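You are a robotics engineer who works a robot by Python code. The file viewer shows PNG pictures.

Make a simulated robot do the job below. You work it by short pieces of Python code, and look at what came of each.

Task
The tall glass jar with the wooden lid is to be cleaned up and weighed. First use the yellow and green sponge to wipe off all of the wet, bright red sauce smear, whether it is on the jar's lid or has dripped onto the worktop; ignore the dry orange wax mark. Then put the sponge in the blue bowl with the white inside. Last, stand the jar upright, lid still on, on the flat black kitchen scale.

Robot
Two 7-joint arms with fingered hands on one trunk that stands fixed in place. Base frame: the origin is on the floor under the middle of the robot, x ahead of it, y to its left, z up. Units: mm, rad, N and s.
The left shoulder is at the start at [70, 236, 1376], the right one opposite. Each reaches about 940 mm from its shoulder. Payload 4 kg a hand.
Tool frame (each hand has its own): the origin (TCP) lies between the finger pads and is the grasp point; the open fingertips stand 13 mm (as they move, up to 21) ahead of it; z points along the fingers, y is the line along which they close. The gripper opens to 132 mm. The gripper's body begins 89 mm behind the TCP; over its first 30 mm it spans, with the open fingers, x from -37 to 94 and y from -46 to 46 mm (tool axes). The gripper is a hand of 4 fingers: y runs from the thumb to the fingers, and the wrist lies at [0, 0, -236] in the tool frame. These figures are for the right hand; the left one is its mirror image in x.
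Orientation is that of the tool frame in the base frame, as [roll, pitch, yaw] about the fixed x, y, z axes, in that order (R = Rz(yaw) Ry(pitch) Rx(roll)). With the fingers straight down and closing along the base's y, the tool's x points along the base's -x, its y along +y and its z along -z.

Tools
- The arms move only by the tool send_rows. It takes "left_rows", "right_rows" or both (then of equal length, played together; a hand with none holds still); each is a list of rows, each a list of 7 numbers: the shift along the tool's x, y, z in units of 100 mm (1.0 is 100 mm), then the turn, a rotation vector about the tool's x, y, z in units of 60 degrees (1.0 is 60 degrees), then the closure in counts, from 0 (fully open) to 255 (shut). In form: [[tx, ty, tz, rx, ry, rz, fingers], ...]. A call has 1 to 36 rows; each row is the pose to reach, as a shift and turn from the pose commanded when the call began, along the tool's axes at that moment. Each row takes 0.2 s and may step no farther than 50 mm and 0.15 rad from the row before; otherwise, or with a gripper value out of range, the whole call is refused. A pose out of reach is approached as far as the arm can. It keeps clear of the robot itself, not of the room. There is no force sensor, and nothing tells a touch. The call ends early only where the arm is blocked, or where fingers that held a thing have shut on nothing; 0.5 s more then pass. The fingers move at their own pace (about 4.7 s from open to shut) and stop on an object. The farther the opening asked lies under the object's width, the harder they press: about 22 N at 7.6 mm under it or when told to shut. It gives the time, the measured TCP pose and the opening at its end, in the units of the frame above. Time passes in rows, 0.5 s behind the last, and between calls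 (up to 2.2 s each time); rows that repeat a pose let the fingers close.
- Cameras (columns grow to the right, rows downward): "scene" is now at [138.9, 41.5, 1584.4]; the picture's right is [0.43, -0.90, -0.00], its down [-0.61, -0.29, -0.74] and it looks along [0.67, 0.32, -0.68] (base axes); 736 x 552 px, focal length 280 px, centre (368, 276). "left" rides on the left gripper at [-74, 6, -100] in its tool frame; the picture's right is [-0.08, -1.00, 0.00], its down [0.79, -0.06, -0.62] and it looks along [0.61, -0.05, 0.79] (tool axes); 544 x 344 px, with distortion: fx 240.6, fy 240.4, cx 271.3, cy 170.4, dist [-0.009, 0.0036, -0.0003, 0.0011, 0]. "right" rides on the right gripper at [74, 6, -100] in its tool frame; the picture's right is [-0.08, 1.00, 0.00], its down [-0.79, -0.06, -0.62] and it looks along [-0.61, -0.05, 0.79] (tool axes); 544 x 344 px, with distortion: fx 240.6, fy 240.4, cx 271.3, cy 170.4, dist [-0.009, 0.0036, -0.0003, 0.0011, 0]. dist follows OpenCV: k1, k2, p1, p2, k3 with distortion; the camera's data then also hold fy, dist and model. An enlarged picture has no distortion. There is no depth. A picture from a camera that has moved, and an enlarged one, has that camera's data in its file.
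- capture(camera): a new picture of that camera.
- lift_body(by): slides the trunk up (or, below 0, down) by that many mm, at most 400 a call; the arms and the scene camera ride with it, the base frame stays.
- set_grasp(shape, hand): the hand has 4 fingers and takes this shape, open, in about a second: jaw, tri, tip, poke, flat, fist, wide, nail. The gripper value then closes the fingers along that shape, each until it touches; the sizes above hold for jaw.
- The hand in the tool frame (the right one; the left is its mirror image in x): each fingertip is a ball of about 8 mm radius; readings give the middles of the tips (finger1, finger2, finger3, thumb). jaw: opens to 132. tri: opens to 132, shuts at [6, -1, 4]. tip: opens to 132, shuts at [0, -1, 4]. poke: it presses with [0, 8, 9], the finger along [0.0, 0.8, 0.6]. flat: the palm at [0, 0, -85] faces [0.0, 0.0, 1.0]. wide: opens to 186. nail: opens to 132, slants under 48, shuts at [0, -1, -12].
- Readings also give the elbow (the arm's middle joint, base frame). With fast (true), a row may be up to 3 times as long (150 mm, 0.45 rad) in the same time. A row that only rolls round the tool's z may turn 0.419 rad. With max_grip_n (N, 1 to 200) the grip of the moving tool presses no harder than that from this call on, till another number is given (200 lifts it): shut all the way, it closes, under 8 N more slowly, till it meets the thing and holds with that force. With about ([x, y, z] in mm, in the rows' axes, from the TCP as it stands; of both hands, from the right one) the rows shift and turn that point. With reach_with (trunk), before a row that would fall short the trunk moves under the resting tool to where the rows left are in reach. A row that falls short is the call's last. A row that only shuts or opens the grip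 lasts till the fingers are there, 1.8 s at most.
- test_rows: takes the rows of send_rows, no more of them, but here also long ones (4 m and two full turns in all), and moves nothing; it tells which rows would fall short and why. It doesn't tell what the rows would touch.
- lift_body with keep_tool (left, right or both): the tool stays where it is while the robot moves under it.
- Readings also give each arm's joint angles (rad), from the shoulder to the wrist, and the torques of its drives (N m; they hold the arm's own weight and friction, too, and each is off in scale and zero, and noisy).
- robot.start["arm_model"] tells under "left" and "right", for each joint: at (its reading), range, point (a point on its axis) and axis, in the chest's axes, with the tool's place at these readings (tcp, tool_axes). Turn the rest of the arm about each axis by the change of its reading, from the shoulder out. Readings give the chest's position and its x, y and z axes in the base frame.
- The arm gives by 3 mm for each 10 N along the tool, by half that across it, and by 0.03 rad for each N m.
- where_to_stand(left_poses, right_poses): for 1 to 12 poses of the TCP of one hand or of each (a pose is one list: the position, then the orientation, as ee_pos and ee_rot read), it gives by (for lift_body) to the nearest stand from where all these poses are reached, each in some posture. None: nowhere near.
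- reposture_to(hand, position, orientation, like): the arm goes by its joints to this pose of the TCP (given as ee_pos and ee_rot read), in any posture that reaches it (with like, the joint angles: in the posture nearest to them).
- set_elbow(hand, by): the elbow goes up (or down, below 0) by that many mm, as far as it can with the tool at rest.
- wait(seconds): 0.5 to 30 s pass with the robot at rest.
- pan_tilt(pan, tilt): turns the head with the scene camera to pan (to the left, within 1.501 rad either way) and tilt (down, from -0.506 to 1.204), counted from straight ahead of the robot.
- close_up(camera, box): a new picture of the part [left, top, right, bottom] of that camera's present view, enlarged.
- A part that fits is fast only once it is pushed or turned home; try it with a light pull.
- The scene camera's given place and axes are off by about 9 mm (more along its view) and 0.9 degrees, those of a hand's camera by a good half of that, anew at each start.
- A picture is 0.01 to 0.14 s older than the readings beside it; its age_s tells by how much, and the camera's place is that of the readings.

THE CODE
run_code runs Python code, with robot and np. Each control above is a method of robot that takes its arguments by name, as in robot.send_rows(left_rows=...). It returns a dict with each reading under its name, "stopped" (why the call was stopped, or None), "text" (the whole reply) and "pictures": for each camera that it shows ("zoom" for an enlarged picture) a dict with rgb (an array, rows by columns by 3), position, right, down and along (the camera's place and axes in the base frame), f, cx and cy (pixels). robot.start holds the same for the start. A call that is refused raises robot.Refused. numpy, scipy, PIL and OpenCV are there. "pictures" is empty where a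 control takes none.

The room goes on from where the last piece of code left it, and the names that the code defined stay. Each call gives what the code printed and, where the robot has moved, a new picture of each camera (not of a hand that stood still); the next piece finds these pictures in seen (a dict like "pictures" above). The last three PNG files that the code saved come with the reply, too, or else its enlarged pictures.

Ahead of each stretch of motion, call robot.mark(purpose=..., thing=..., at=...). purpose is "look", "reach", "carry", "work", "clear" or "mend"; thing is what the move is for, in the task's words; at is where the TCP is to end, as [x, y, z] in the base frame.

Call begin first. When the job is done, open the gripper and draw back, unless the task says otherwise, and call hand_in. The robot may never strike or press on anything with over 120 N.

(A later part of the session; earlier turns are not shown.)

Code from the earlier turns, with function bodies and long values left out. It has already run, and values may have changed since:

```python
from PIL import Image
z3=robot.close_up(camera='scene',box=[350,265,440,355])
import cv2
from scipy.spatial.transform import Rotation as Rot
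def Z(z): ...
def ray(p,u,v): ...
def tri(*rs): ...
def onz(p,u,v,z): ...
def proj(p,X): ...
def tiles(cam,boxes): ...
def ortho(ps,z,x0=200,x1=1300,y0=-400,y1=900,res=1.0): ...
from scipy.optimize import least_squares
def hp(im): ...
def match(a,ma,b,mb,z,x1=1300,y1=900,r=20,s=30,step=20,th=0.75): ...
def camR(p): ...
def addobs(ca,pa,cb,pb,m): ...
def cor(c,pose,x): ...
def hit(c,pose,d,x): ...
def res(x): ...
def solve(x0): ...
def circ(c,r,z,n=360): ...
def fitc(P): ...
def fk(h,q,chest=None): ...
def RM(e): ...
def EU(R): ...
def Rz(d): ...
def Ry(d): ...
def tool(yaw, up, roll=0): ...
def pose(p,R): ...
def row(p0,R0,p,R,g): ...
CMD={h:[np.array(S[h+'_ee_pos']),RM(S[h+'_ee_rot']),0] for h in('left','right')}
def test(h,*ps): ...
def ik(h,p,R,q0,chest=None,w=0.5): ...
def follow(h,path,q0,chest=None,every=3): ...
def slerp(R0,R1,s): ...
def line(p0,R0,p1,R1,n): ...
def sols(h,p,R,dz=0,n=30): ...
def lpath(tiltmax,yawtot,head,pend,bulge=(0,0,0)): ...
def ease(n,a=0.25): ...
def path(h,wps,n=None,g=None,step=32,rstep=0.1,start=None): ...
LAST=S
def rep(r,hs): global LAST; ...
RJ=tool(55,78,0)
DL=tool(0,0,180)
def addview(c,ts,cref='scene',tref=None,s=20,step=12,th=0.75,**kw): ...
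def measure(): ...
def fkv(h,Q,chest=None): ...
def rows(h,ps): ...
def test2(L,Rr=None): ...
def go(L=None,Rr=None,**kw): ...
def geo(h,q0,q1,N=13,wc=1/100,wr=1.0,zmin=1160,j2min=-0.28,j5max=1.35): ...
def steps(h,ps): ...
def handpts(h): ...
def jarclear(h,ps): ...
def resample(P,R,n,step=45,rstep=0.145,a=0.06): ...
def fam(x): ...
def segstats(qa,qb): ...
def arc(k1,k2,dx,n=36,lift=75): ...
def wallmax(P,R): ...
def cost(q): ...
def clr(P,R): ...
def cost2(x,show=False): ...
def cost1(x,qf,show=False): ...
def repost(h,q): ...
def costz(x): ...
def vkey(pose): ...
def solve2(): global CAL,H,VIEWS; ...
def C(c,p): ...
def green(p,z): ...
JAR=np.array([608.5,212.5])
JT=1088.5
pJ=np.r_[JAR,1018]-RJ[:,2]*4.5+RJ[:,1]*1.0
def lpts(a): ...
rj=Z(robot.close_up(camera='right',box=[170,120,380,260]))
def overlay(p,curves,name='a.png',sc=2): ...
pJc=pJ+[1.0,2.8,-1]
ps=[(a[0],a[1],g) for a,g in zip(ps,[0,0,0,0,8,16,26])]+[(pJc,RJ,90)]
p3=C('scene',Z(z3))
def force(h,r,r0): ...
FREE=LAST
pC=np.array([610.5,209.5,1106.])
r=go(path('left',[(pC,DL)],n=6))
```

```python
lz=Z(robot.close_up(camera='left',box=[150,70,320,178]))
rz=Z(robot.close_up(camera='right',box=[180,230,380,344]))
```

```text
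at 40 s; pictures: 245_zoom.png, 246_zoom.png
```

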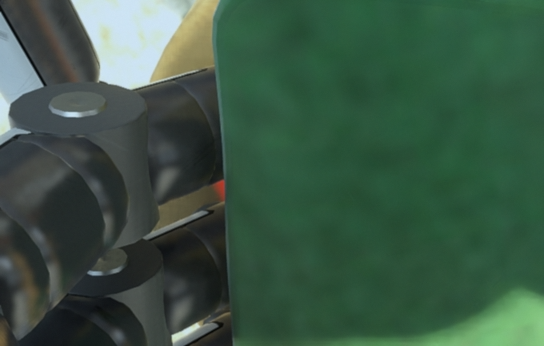

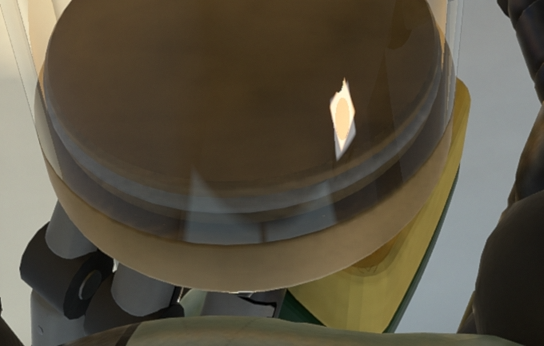

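```python
print(onz(C('left',lz),215,188,JT))
ps=[]
for i in range(1,37):
    a=2*np.pi*i/11-np.pi/2;rr=min(1,i/26)*0.75+0.25*min(1,i/3)
    ps.append((pC+[15*rr*np.cos(a),11*rr*np.sin(a)-2*rr,0],DL))
r=go(ps)
print(force('left',r,FREE));rep(r,['right'])
zs=robot.close_up(camera='scene',box=[355,250,435,330])
lz=Z(robot.close_up(camera='left',box=[140,10,420,200]))
```

```text
[ 605.112  176.672 1088.5  ]
t 48.0 stopped None chest [5.3, 0.8, 1375.0]
left [623.8, 207.3, 1106.9] err [-1.547 -1.765  0.9  ] rot err [-0.005  0.001 -0.004] w 46.4
  q [2.011, 0.41, -2.231, 1.389, -1.168, 0.48, 0.939] tau [20.04, -0.54, 5.57, -4.06, -0.25, -0.75, 0.02] elbow [373.8, 350.1, 1498.0]
  tips [[-23.2, 29.5, 6.3], [0.3, 29.9, 5.8], [23.0, 29.8, 5.7], [0.4, -36.0, 3.8]]
[-2.076 -2.86   3.458]
t 48.0 stopped None chest [5.3, 0.8, 1375.0]
right [603.4, 208.2, 1019.4] err [-2.756 -4.068  1.464] rot err [0.    0.001 0.003] w 89.8
  q [1.126, 0.246, -1.927, 1.468, 0.4, -0.297, -0.344] tau [19.71, -2.55, 10.01, 3.87, 2.32, 0.29, -0.08] elbow [377.0, -293.9, 1215.1]
  tips [[22.8, 51.5, 5.2], [0.3, 51.8, 5.4], [-23.0, 51.9, 4.1], [0.6, -57.6, 3.8]]
at 48 s; pictures: scene, left, 248_zoom.png, 249_zoom.png
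```

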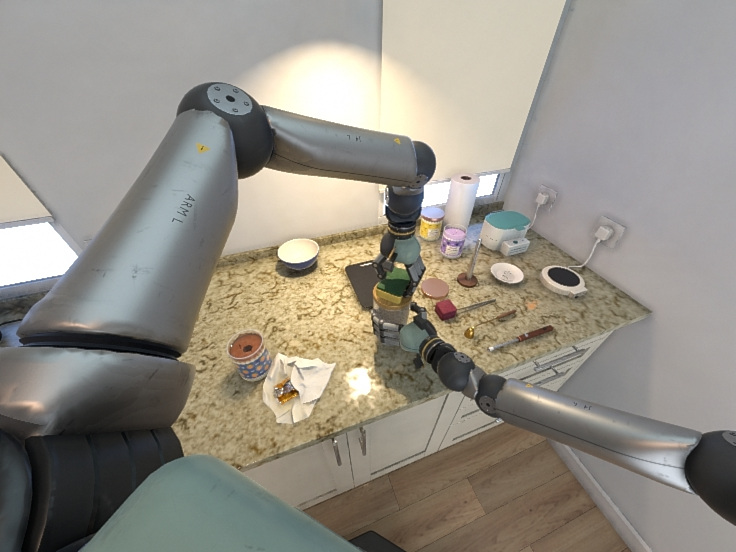

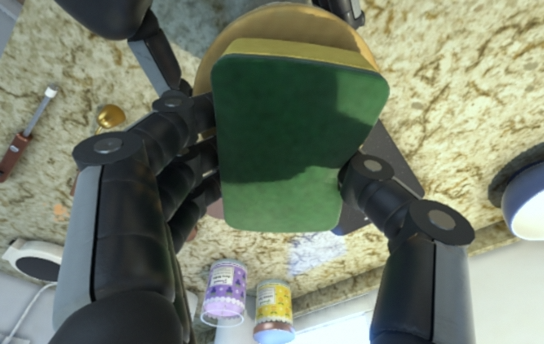

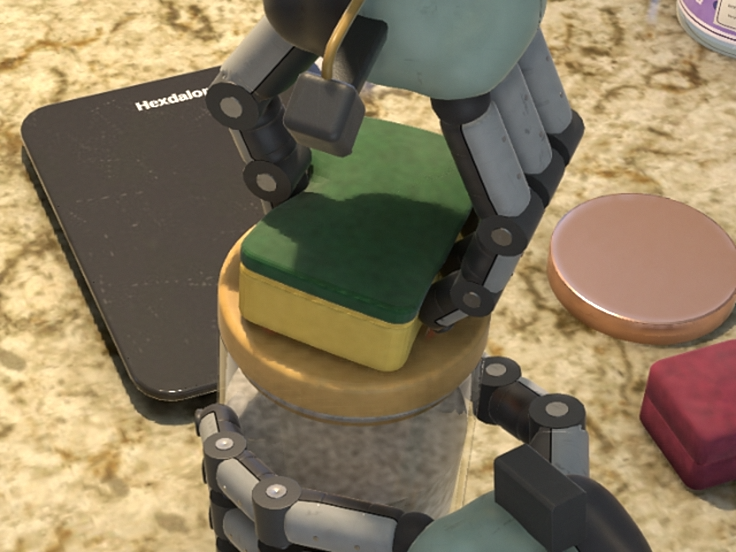

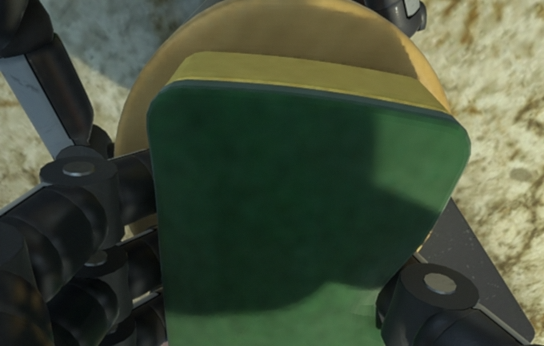

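```python
pL=np.array([662,232,1156.])
robot.mark(purpose='look',thing='red sauce smear on the jar lid',at=pL.tolist())
r=go(path('left',[(CMD['left'][0]+[5,3,22],DL),(pL,DL)],n=6))
zs=robot.close_up(camera='scene',box=[362,268,424,316])
zs2=robot.close_up(camera='scene',box=[340,260,450,370])
rz=Z(robot.close_up(camera='right',box=[170,180,400,344]))
```

```text
t 49.5 stopped None chest [6.7, 0.4, 1376.1]
left [664.3, 233.8, 1154.3] err [ 2.3  1.8 -1.7] rot err [-0.003  0.002 -0.003] w 46.4
  q [2.046, 0.326, -2.295, 1.145, -1.239, 0.635, 0.757] tau [22.8, -1.7, 6.48, -4.31, -0.04, 0.03, 0.09] elbow [378.9, 324.7, 1511.0]
  tips [[-23.2, 29.5, 6.3], [0.3, 29.9, 5.8], [23.0, 29.8, 5.7], [0.4, -36.0, 3.8]]
at 50 s; pictures: scene, left, 252_zoom.png, 253_zoom.png, 254_zoom.png
```

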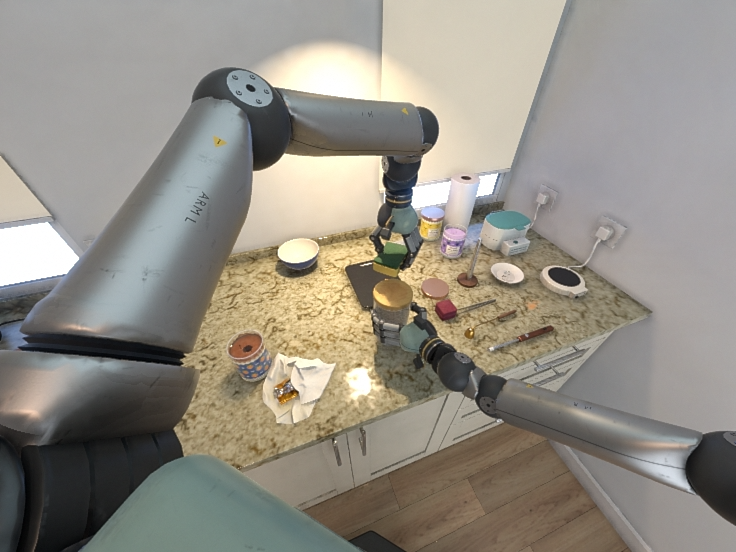

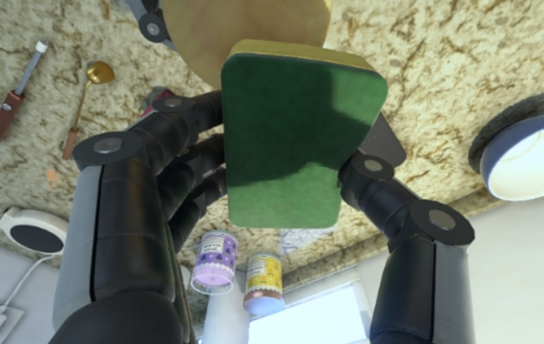

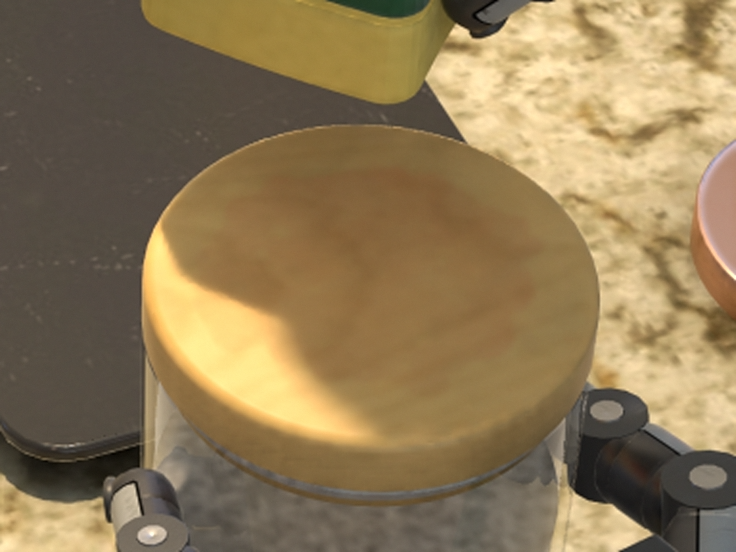

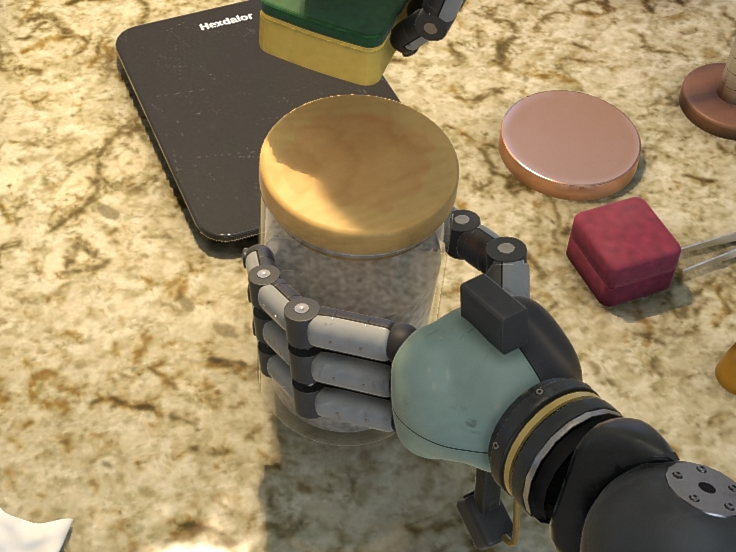

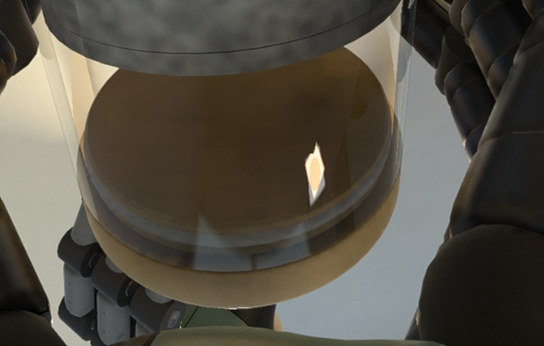

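```python
def lidmap(p,c=None,z=None):
    c=JAR if c is None else c;z=JT if z is None else z
    o,m=ortho([p],z,c[0]-60,c[0]+60,c[1]-60,c[1]+60,0.25)
    f=cv2.GaussianBlur(o.astype(np.float32),(0,0),2)+1
    gr=f[...,1]/f[...,0]
    yy,xx=np.mgrid[:o.shape[0],:o.shape[1]];rr=np.hypot(xx-240,yy-240)/4
    print('G/R pct',np.percentile(gr[rr<44],[1,10,50,90,99]))
    v=np.clip((0.86-gr)/0.18,0,1)
    return np.vstack([o,cv2.applyColorMap((v*255).astype(np.uint8),cv2.COLORMAP_JET)[...,::-1]])
M0=lidmap(C('scene',Z(z3)));M1=lidmap(C('scene',Z(zs)))
Image.fromarray(np.hstack([M0,M1])).save('a.png')
```

```text
G/R pct [0.225 0.344 0.889 0.955 0.974]
G/R pct [0.736 0.752 0.78  0.832 0.921]
at 50 s; pictures: a.png
```

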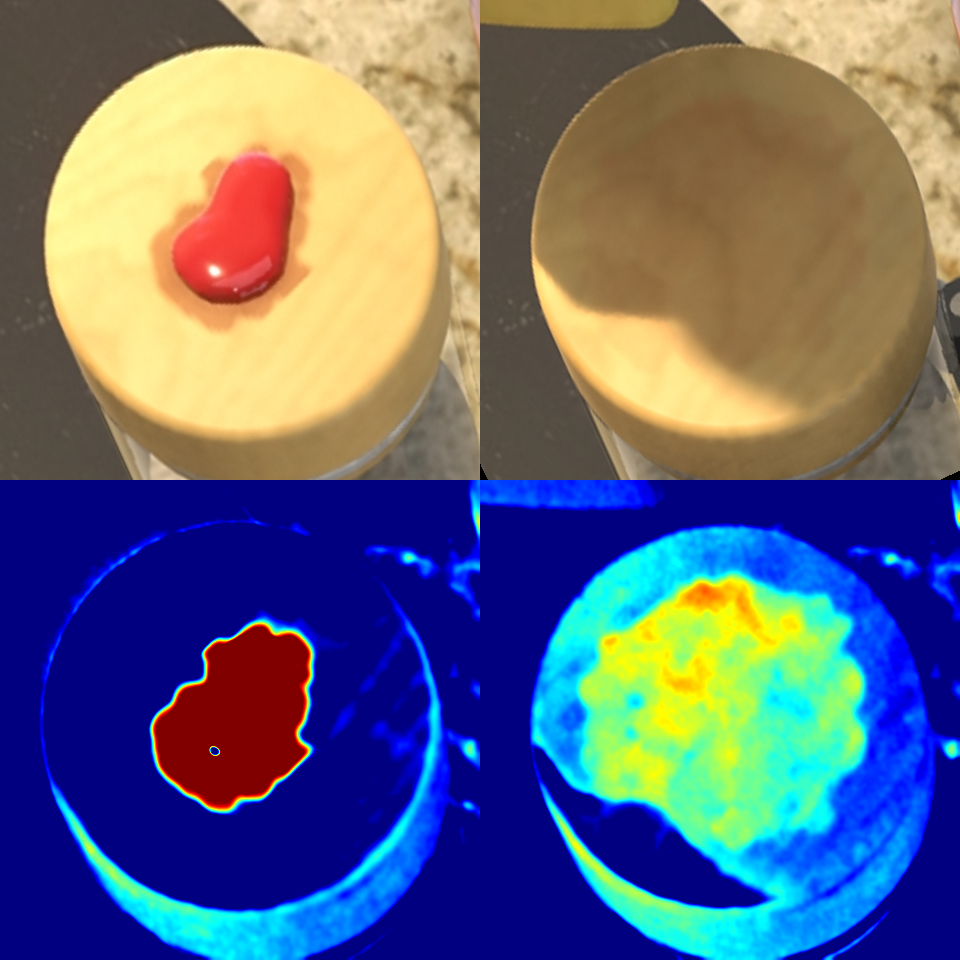

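```python
pC2=np.array([609.5,208.5,1105.])
robot.mark(purpose='work',thing='red sauce smear on the jar lid',at=pC2.tolist())
cp=lambda i:(pC2+[27*np.cos(2*np.pi*i/10),22*np.sin(2*np.pi*i/10),0],DL)
ps=[([655,226,1146],DL),([645,216,1128],DL),([638,210,1113],DL)]+[cp(i) for i in range(0,31)]
r=go(ps);print(force('left',r,FREE));rep(r,['right'])
mid=robot.capture(camera='left')['pictures']['left']['rgb']
if not r['stopped'] and r['left_width']>40:
    ps=[cp(i) for i in range(31,51)]+[([643,217,1112],DL),([652,227,1130],DL),([660,236,1148],DL),([663,240,1156],DL)]
    r=go(ps);rep(r,['right'])
zs=robot.close_up(camera='scene',box=[362,268,424,316])
M2=lidmap(C('scene',Z(zs)))
Image.fromarray(np.hstack([M1,M2])).save('a.png');Image.fromarray(mid).save('b.png')
```

```text
t 56.8 stopped None chest [5.2, 0.6, 1374.3]
left [637.8, 207.9, 1104.9] err [ 1.3 -0.6 -0.1] rot err [-0.003  0.002 -0.003] w 46.3
  q [2.0, 0.372, -2.255, 1.321, -1.157, 0.511, 0.916] tau [20.37, -1.5, 5.72, -4.39, -0.29, -0.4, 0.0] elbow [379.6, 338.6, 1495.1]
  tips [[-23.2, 29.5, 6.3], [0.3, 29.9, 5.8], [23.0, 29.8, 5.7], [0.4, -36.0, 3.8]]
[-1.128 -2.478  2.08 ]
t 56.8 stopped None chest [5.2, 0.6, 1374.3]
right [603.3, 208.3, 1018.8] err [-2.856 -3.968  0.864] rot err [0.001 0.    0.002] w 89.6
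  q [1.126, 0.248, -1.927, 1.471, 0.401, -0.295, -0.346] tau [19.58, -3.63, 10.01, 3.63, 2.07, 0.48, 0.01] elbow [375.8, -289.8, 1217.1]
  tips [[22.8, 51.5, 5.2], [0.3, 51.8, 5.4], [-22.9, 52.1, 4.5], [0.6, -57.6, 3.8]]
t 61.9 stopped None chest [6.6, 1.1, 1375.6]
left [663.4, 238.6, 1155.8] err [ 0.4 -1.4 -0.2] rot err [-0.003  0.002 -0.003] w 46.2
  q [2.063, 0.332, -2.327, 1.161, -1.215, 0.651, 0.766] tau [22.66, -2.27, 6.14, -4.94, -0.15, 0.1, 0.04] elbow [375.6, 325.7, 1516.3]
  tips [[-23.2, 29.5, 6.3], [0.3, 29.9, 5.8], [23.0, 29.8, 5.7], [0.4, -36.0, 3.8]]
t 61.9 stopped None chest [6.6, 1.1, 1375.6]
right [603.1, 208.4, 1018.7] err [-3.056 -3.868  0.764] rot err [0.002 0.    0.004] w 89.6
  q [1.122, 0.248, -1.927, 1.471, 0.403, -0.295, -0.347] tau [19.65, -3.37, 9.94, 3.36, 2.09, 0.12, -0.03] elbow [373.2, -290.8, 1215.5]
  tips [[22.8, 51.5, 5.2], [0.3, 51.8, 5.4], [-22.9, 52.1, 4.5], [0.6, -57.6, 3.8]]
G/R pct [0.783 0.791 0.806 0.827 0.92 ]
at 62 s; pictures: scene, left, a.png, b.png
```

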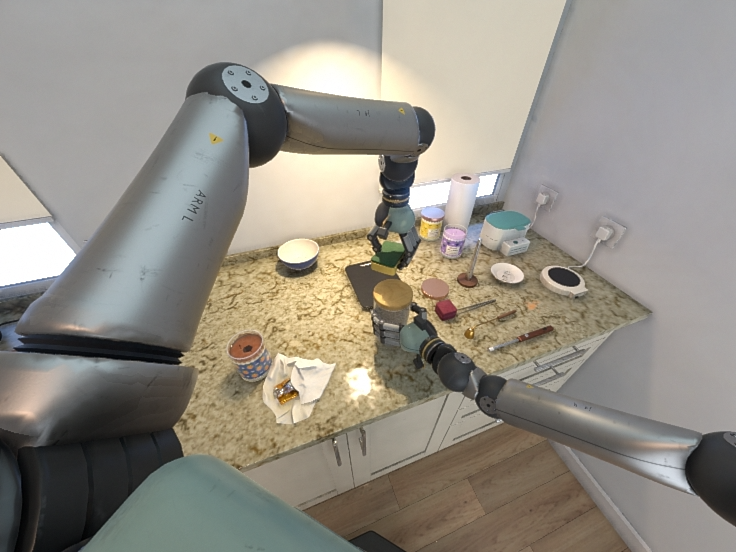

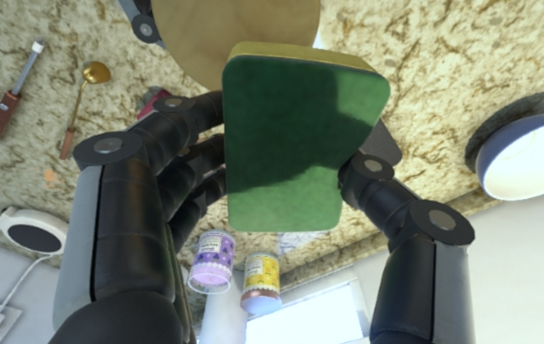

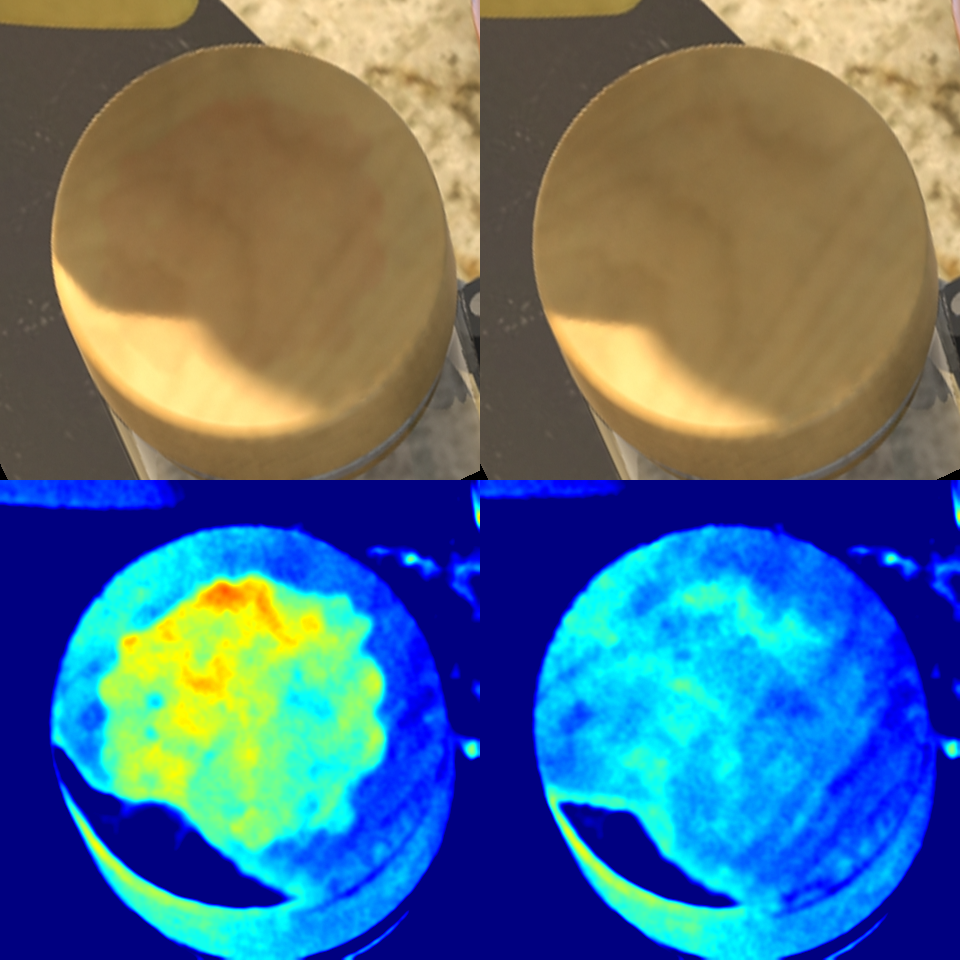

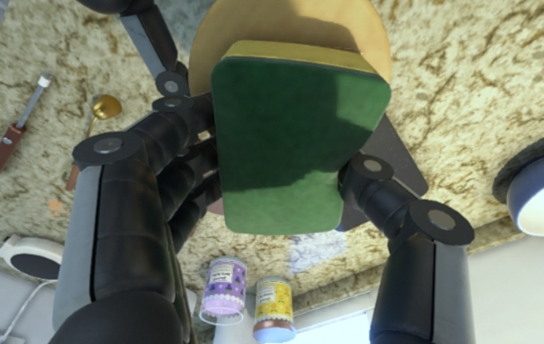

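```python
def lidmap2(p,lo,hi,c=None,z=None):
    c=JAR if c is None else c;z=JT if z is None else z
    o,m=ortho([p],z,c[0]-60,c[0]+60,c[1]-60,c[1]+60,0.25)
    f=cv2.GaussianBlur(o.astype(np.float32),(0,0),3)+1
    hue=(f[...,1]-f[...,2])/(f[...,0]-f[...,2]+1e-3)
    yy,xx=np.mgrid[:o.shape[0],:o.shape[1]];rr=np.hypot(xx-240,yy-240)/4
    pc=np.percentile(hue[(rr<44)&m],[1,10,50,90,99]);print('hue pct',pc)
    if lo is None:lo,hi=pc[2]-0.08,pc[2]+0.08
    v=np.clip((hi-hue)/(hi-lo),0,1)
    return np.vstack([o,cv2.applyColorMap((v*255).astype(np.uint8),cv2.COLORMAP_JET)[...,::-1]])
lz=Z(robot.close_up(camera='left',box=[145,0,335,120]))
Z2=Z(zs)
Image.fromarray(np.hstack([lidmap2(C('scene',Z2),0.52,0.68),lidmap2(C('left',lz),None,None)])).save('a.png')
```

```text
hue pct [0.595 0.605 0.621 0.643 0.812]
hue pct [-1.691 -1.423  0.787  0.895  1.469]
at 62 s; pictures: a.png
```

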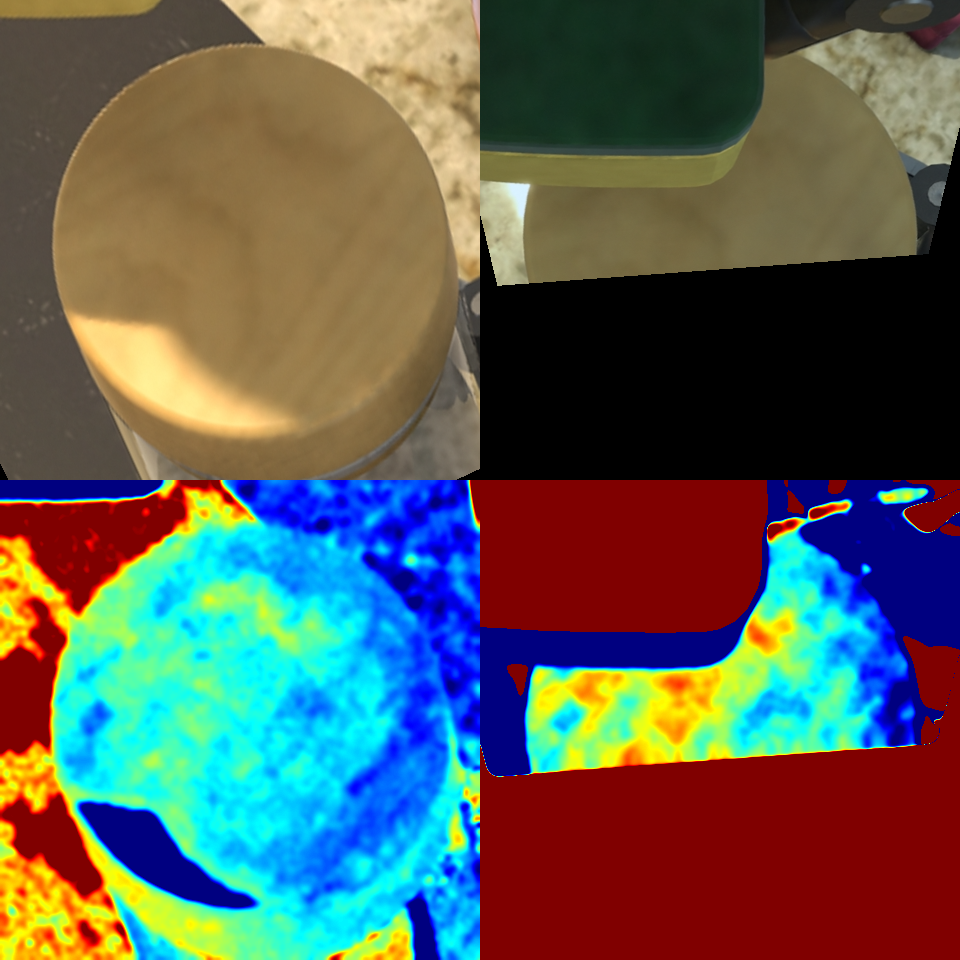

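```python
pC3=np.array([611,209,1103.3])
robot.mark(purpose='work',thing='red sauce smear on the jar lid',at=pC3.tolist())
cp=lambda i:(pC3+[28*np.cos(2*np.pi*i/9),21*np.sin(2*np.pi*i/9),0],DL)
ps=[([656,231,1146],DL),([646,218,1128],DL),([640,211,1112],DL)]+[cp(i) for i in range(0,30)]
r=go(ps);print(force('left',r,FREE))
if not r['stopped'] and r['left_width']>40:
    ps=[cp(i) for i in range(30,55)]+[([645,217,1111],DL),([653,227,1130],DL),([660,236,1148],DL),([663,240,1156],DL)]
    r=go(ps);rep(r,['right'])
zs=robot.close_up(camera='scene',box=[362,268,424,316]);Z3=Z(zs)
Image.fromarray(np.hstack([lidmap2(C('scene',Z2),0.56,0.68),lidmap2(C('scene',Z3),0.56,0.68)])).save('a.png')
Image.fromarray(Z(robot.close_up(camera='scene',box=[330,255,460,375]))['rgb']).save('b.png')
```

```text
t 68.9 stopped None chest [5.1, 0.2, 1375.3]
left [619.8, 220.9, 1110.8] err [ 3.938 -8.781  7.5  ] rot err [-0.029 -0.012  0.006] w 53.5
  q [2.005, 0.483, -2.189, 1.435, -1.185, 0.438, 0.93] tau [11.63, 2.71, -2.66, -1.28, -5.5, -0.6, -0.47] elbow [367.7, 375.1, 1496.5]
  tips [[-23.0, 41.4, 6.6], [0.2, 40.7, 5.7], [23.0, 31.0, 5.6], [-0.1, -32.6, 3.2]]
[  9.435 -15.601  11.693]
t 75.2 stopped None chest [5.1, 0.8, 1376.4]
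left [661.8, 237.4, 1157.3] err [-1.2 -2.6  1.3] rot err [-0.011  0.002  0.001] w 49.1
  q [2.037, 0.351, -2.26, 1.14, -1.274, 0.614, 0.731] tau [19.97, -1.4, 4.08, -4.47, -0.77, -0.48, -0.11] elbow [375.7, 332.1, 1505.6]
  tips [[-22.0, 35.8, 5.6], [0.1, 31.3, 6.0], [23.1, 29.8, 5.4], [0.1, -35.9, 4.5]]
t 75.2 stopped None chest [5.1, 0.8, 1376.4]
right [605.0, 210.6, 1020.7] err [-1.156 -1.668  2.764] rot err [0.004 0.003 0.007] w 89.0
  q [1.121, 0.246, -1.92, 1.468, 0.398, -0.29, -0.346] tau [19.35, -1.0, 10.05, 2.54, 2.3, -0.12, -0.14] elbow [373.3, -292.3, 1215.8]
  tips [[23.4, 51.6, 4.6], [-0.3, 51.3, 4.4], [-22.8, 53.5, 5.2], [-0.6, -58.9, 4.2]]
hue pct [0.595 0.605 0.621 0.643 0.812]
hue pct [0.433 0.545 0.616 0.735 0.914]
at 75 s; pictures: scene, a.png, b.png
```

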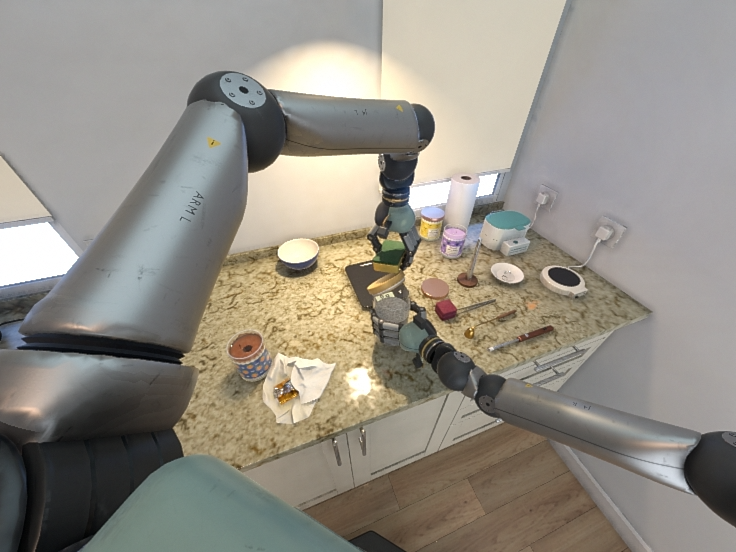

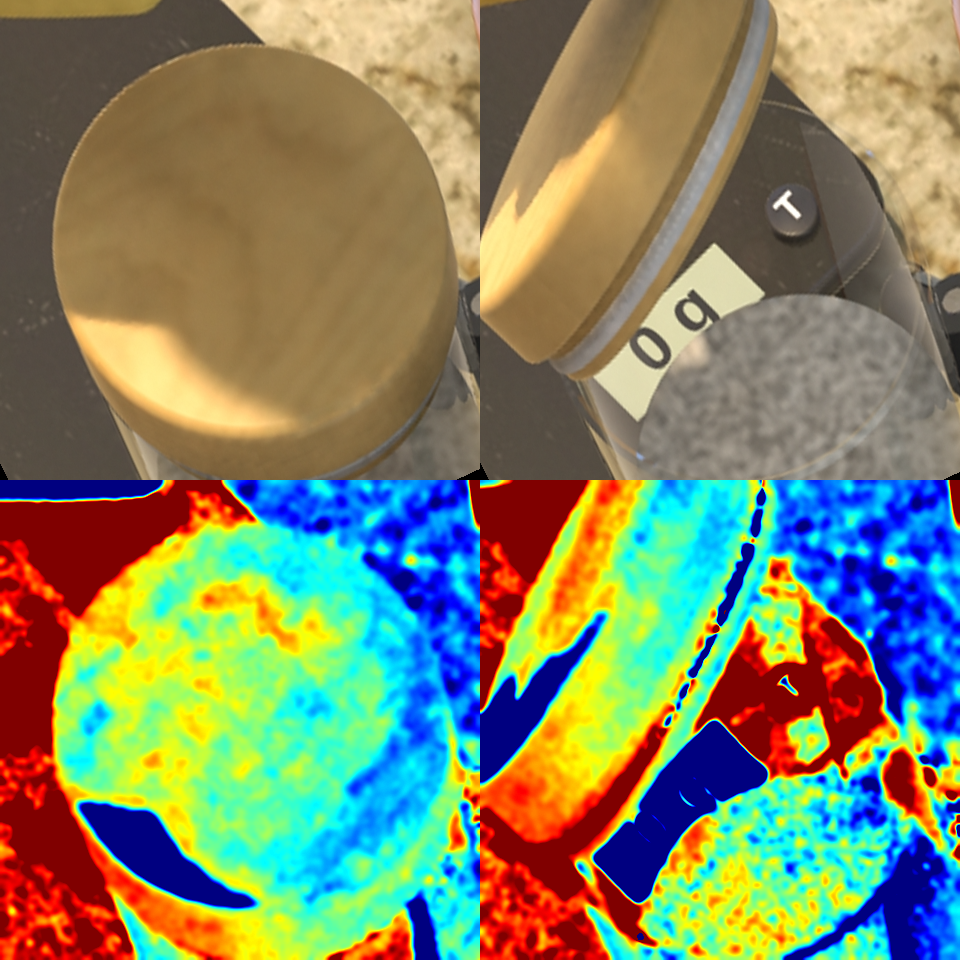

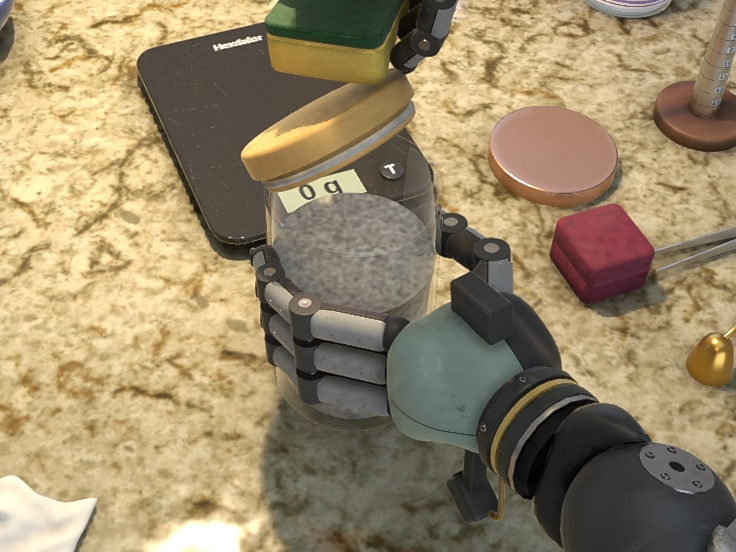

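```python
sA=Z(robot.close_up(camera='scene',box=[355,255,435,315]))
rF=robot.capture(camera='right')['pictures']['right'];lF=robot.capture(camera='left')['pictures']['left']
rA=Z(robot.close_up(camera='right',box=[150,180,410,344]))
lA=Z(robot.close_up(camera='left',box=[150,0,420,170]))
Image.fromarray(sA['rgb']).resize((1472,1104),Image.BICUBIC).save('a.png')
Image.fromarray(np.vstack([np.hstack([rF['rgb'],lF['rgb']]),np.hstack([rA['rgb'],lA['rgb']])])).save('b.png')
```

```text
at 75 s; pictures: a.png, b.png
```

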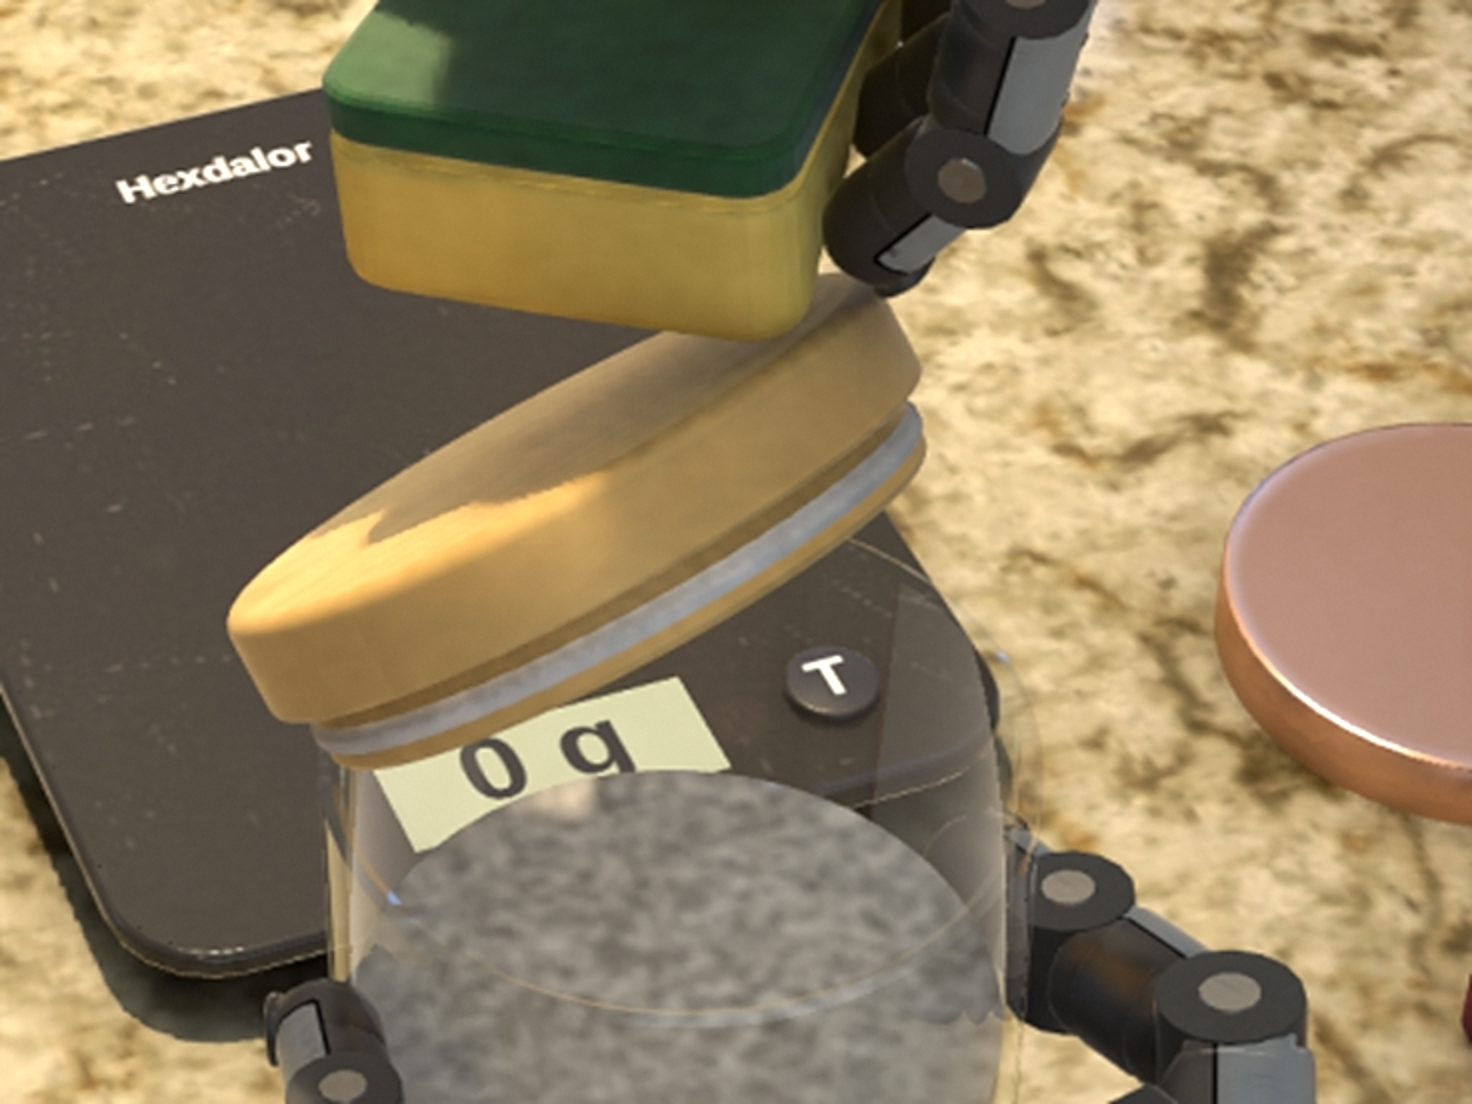

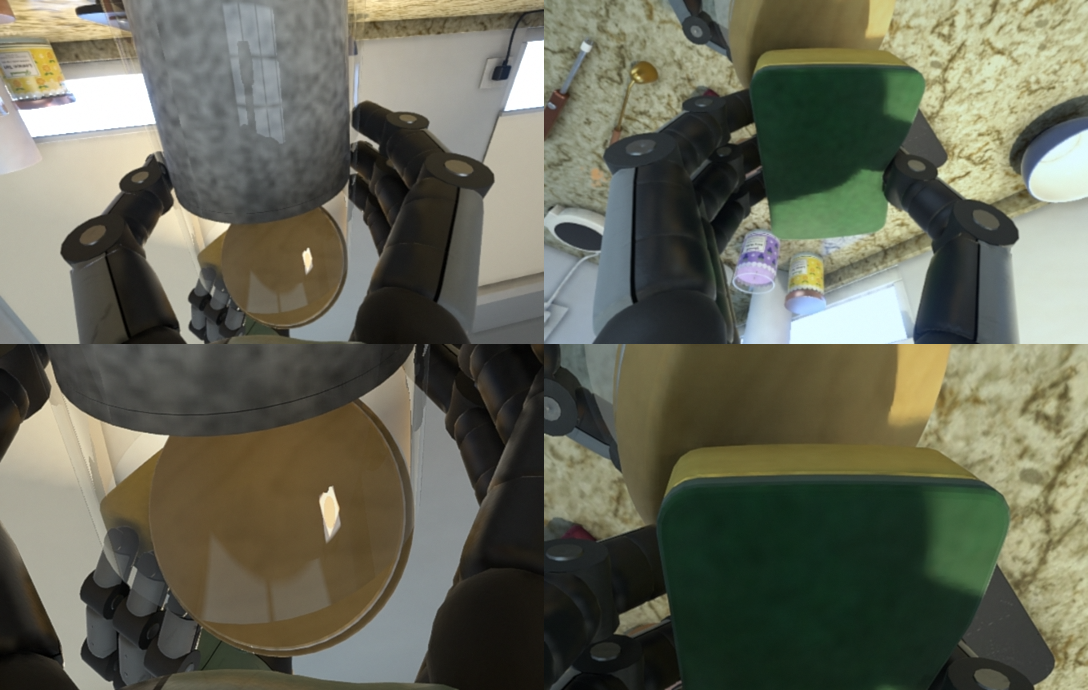

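```python
def lidcirc(x,r,d,n=240):
    R=Rot.from_rotvec([x[3],x[4],0]).as_matrix();t=np.linspace(0,2*np.pi,n)
    return np.c_[r*np.cos(t),r*np.sin(t),np.full(n,-d)]@R.T+x[:3]
def d2c(p,curve,pts):
    uv=proj(p,curve);a=uv[:-1];b=uv[1:]-a;out=[]
    for q in np.array(pts,float):
        t=np.clip(((q-a)*b).sum(1)/(b*b).sum(1),0,1);out.append(np.linalg.norm(a+b*t[:,None]-q,axis=1).min())
    return np.array(out)
# plug size from the earlier closed view
pj=C('right',rj)
s=least_squares(lambda x:d2c(pj,circ(JAR,x[0],JT-x[1]),np.array([(303,205),(340,155),(430,115),(560,99),(680,115),(745,155),(757,185),(700,240),(520,272),(380,258)])/2),[45,25]);print('plug r,depth',s.x,s.fun.round(1))
RP,DP=s.x
cs=C('scene',sA);cr=C('right',rA);cl=C('left',lA)
top=np.array([(230,615),(300,548),(400,473),(520,402),(660,333),(830,272)])/2
capb=np.array([(280,718),(918,375)])/2
plug=np.array([(345,768),(450,745),(600,680),(750,595),(880,510),(925,455)])/2
plr=np.array([(150,505),(165,440),(352,403),(392,452),(403,510),(383,580),(330,633),(270,648),(210,628),(165,570)])-[0,346]
f=lambda x:np.r_[d2c(cs,lidcirc(x,48.7,0.7),top),d2c(cs,lidcirc(x,49.3,15),capb),d2c(cs,lidcirc(x,RP,DP),plug),d2c(cr,lidcirc(x,RP,DP),plr)]
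s=least_squares(f,[625,235,1110,-0.5,0.4],x_scale=[1,1,1,.02,.02]);LID=s.x;print(LID,s.fun.round(1))
nL=Rot.from_rotvec([LID[3],LID[4],0]).apply([0,0,1]);print('n',nL,'tilt',np.degrees(np.arccos(nL[2])),'toward',np.degrees(np.arctan2(nL[1],nL[0])))
for nm,r_,d in (('top',49,0),('capb',49.3,15),('plug',RP,DP)):
    c=lidcirc(LID,r_,d);print(nm,'low',c[c[:,2].argmin()],'high',c[c[:,2].argmax()],'c',c.mean(0))
rim=np.array([(395,905),(480,975),(600,1010),(720,1020),(850,995),(960,930),(1003,657),(920,575),(850,540)])/2
print('rim',fitc([onz(cs,u,v,JT-15) for u,v in rim]))
overlay(cs,[lidcirc(LID,49,0.5,90),lidcirc(LID,49.3,15,90),lidcirc(LID,RP,DP,90),circ(JAR,49,JT-15,90)],'a.png')
overlay(cl,[lidcirc(LID,49,0.5,90),lidcirc(LID,49.3,15,90)],'b.png')
overlay(cr,[lidcirc(LID,RP,DP,90),circ(JAR,49,JT-15,90)],'c.png')
```

```text
plug r,depth [44.837 24.639] [0.5 1.1 0.9 0.9 0.2 1.6 2.2 3.  1.4 2.4]
[ 618.25   239.627 1113.276   -0.715    0.281] [1.2 2.4 0.6 1.2 0.7 0.7 0.6 1.2 1.2 0.8 1.  1.5 2.1 3.  2.2 0.2 0.7 2.4 1.1 1.6 1.2 0.8 0.3 3.7]
n [0.254 0.647 0.719] tilt 44.02785641412196 toward 68.52260943076104
top low [ 631.737  272.177 1079.224] high [ 605.361  206.838 1147.332] c [ 618.446  239.607 1113.224]
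capb low [ 628.003  262.675 1068.23 ] high [ 601.465  196.936 1136.755] c [ 614.63   229.906 1102.439]
plug low [ 624.321  253.477 1064.401] high [ 600.186  193.689 1126.723] c [ 612.16   223.674 1095.513]
rim (array([609.518, 214.062,  49.833]), np.float64(0.8406237041671574))
at 75 s; pictures: a.png, b.png, c.png
```

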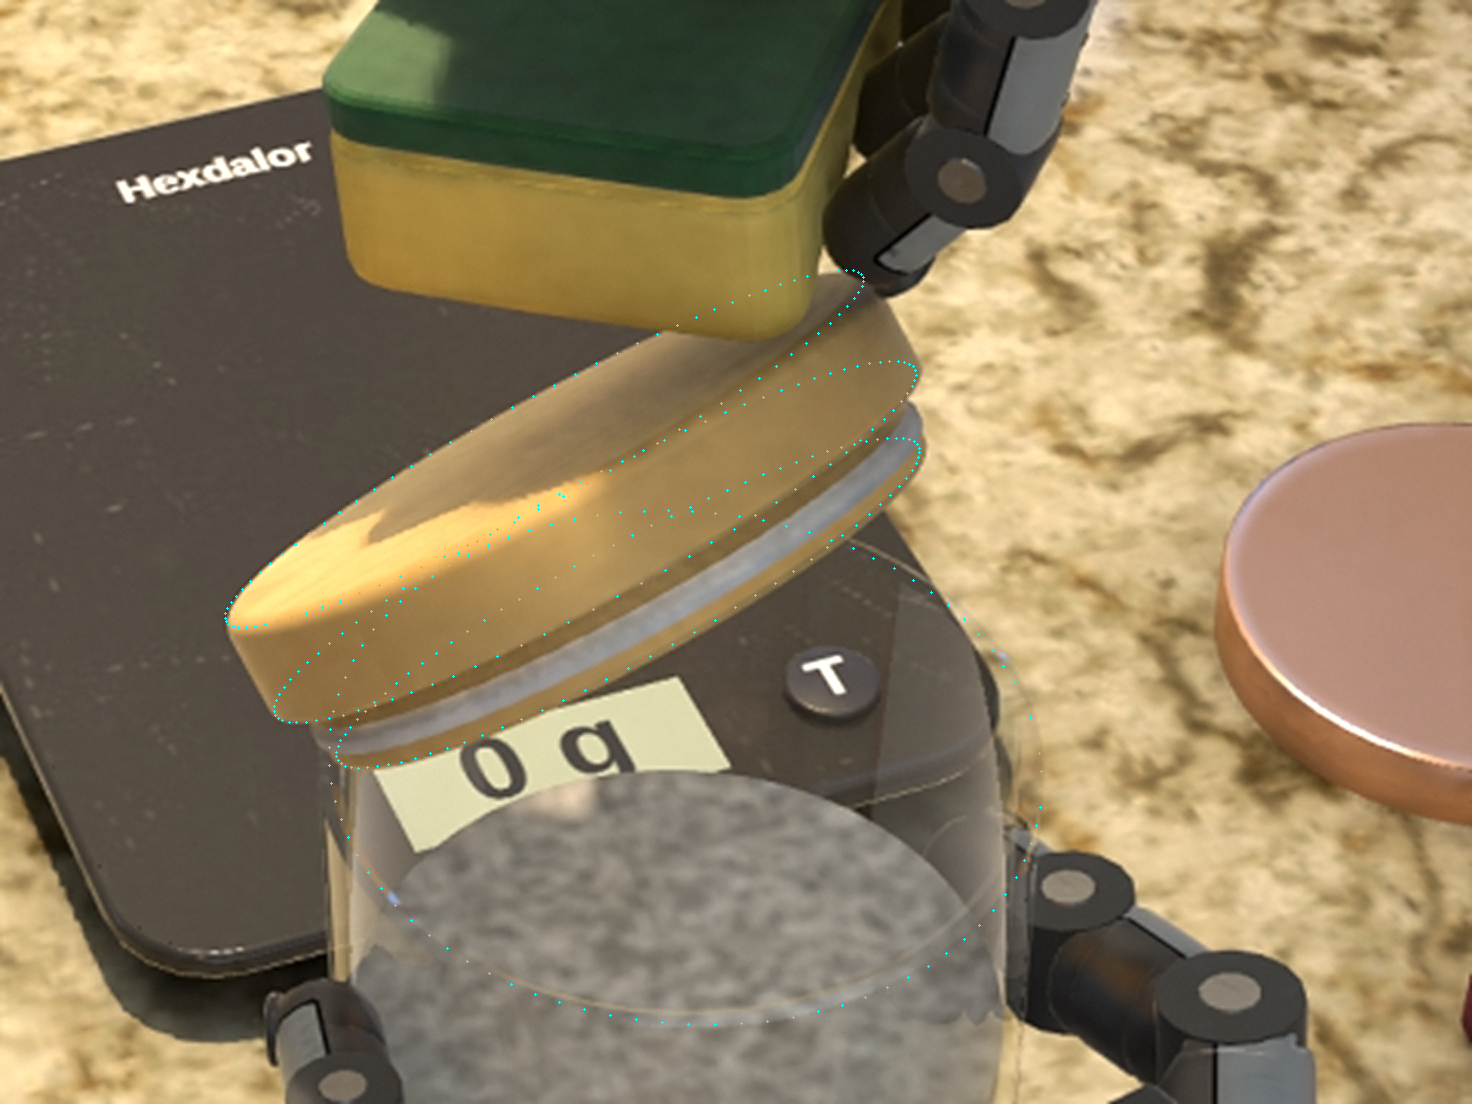

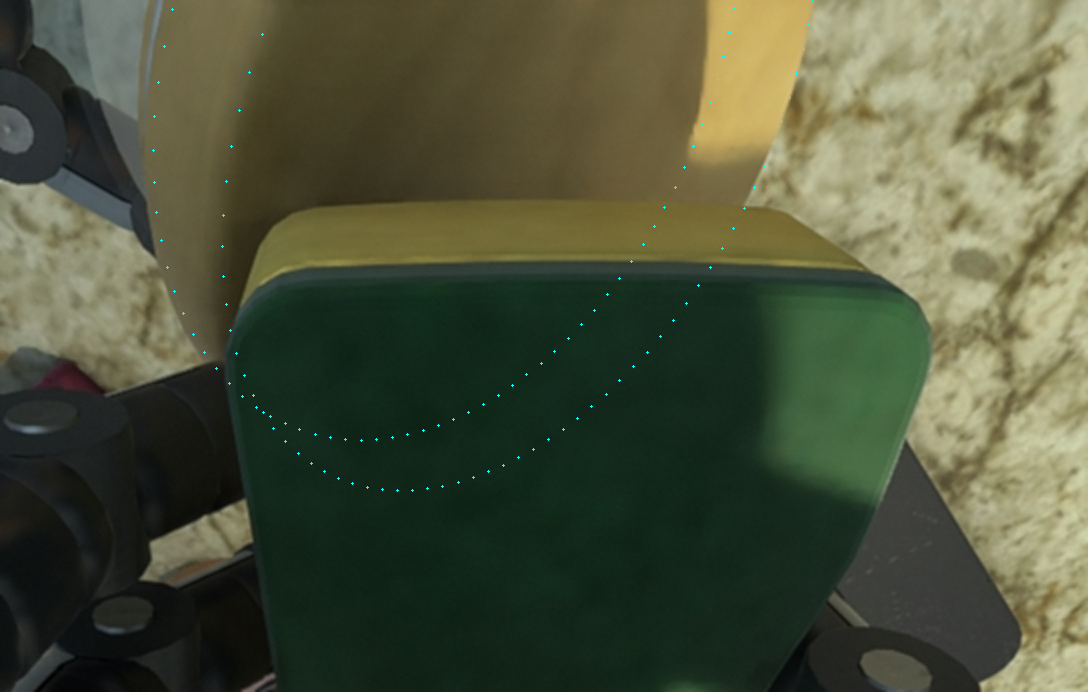

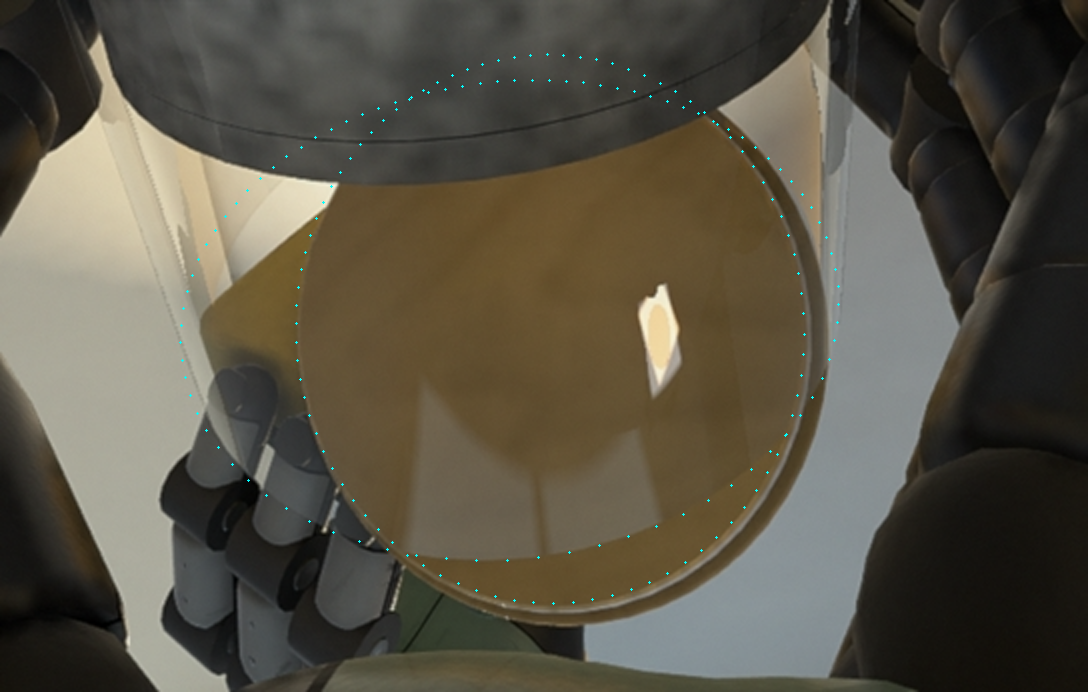

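```python
ax=np.array([LID[3],LID[4],0]);ax/=np.linalg.norm(ax)
piv=np.array([626.5,258,1072.]);cc=np.array([625,205,1142.]);pS=CMD['left'][0].copy()
def arcp(th,grow=0.0): 
    v=Rot.from_rotvec(-np.radians(th)*ax).apply(cc-piv);return pS+v*(1+grow/np.linalg.norm(v))+piv-cc
ps=[(arcp(24*s,1.5*s),DL) for s in ease(12)]
print([p[0].round(1).tolist() for p in ps[::3]],ps[-1][0])
robot.mark(purpose='mend',thing='wooden lid of the jar',at=ps[-1][0].round().tolist())
r=go(ps);print(force('left',r,FREE));rep(r,['right'])
def look():
    global sA,rA,lA
    sA=Z(robot.close_up(camera='scene',box=[352,262,436,325]))
    rA=Z(robot.close_up(camera='right',box=[150,180,410,344]))
    lA=Z(robot.close_up(camera='left',box=[150,0,420,170]))
look()
```

```text
[[662.8, 239.5, 1155.6], [660.1, 232.5, 1150.0], [657.0, 224.3, 1141.7], [654.5, 217.6, 1132.7]] [ 653.977  216.228 1130.41 ]
t 77.8 stopped None chest [5.2, 0.8, 1376.4]
left [653.5, 215.6, 1131.4] err [-0.477 -0.628  0.99 ] rot err [-0.007  0.002  0.   ] w 49.1
  q [1.995, 0.353, -2.215, 1.204, -1.248, 0.546, 0.812] tau [21.36, 0.09, 5.4, -4.08, -0.64, -0.64, -0.01] elbow [384.2, 331.8, 1497.3]
  tips [[-22.0, 35.8, 5.6], [0.1, 31.3, 6.0], [23.1, 29.8, 5.4], [0.1, -35.9, 4.5]]
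[-0.432 -4.067  0.758]
t 77.8 stopped None chest [5.2, 0.8, 1376.4]
right [605.3, 210.6, 1020.7] err [-0.856 -1.668  2.764] rot err [0.006 0.002 0.003] w 88.9
  q [1.121, 0.244, -1.92, 1.466, 0.398, -0.29, -0.346] tau [19.77, -0.95, 9.81, 3.08, 2.16, -0.15, -0.21] elbow [373.3, -292.3, 1215.8]
  tips [[23.4, 51.6, 4.6], [-0.3, 51.3, 4.4], [-22.8, 53.5, 5.2], [-0.6, -58.9, 4.2]]
at 78 s; pictures: scene, left, 273_zoom.png, 274_zoom.png, 275_zoom.png
```

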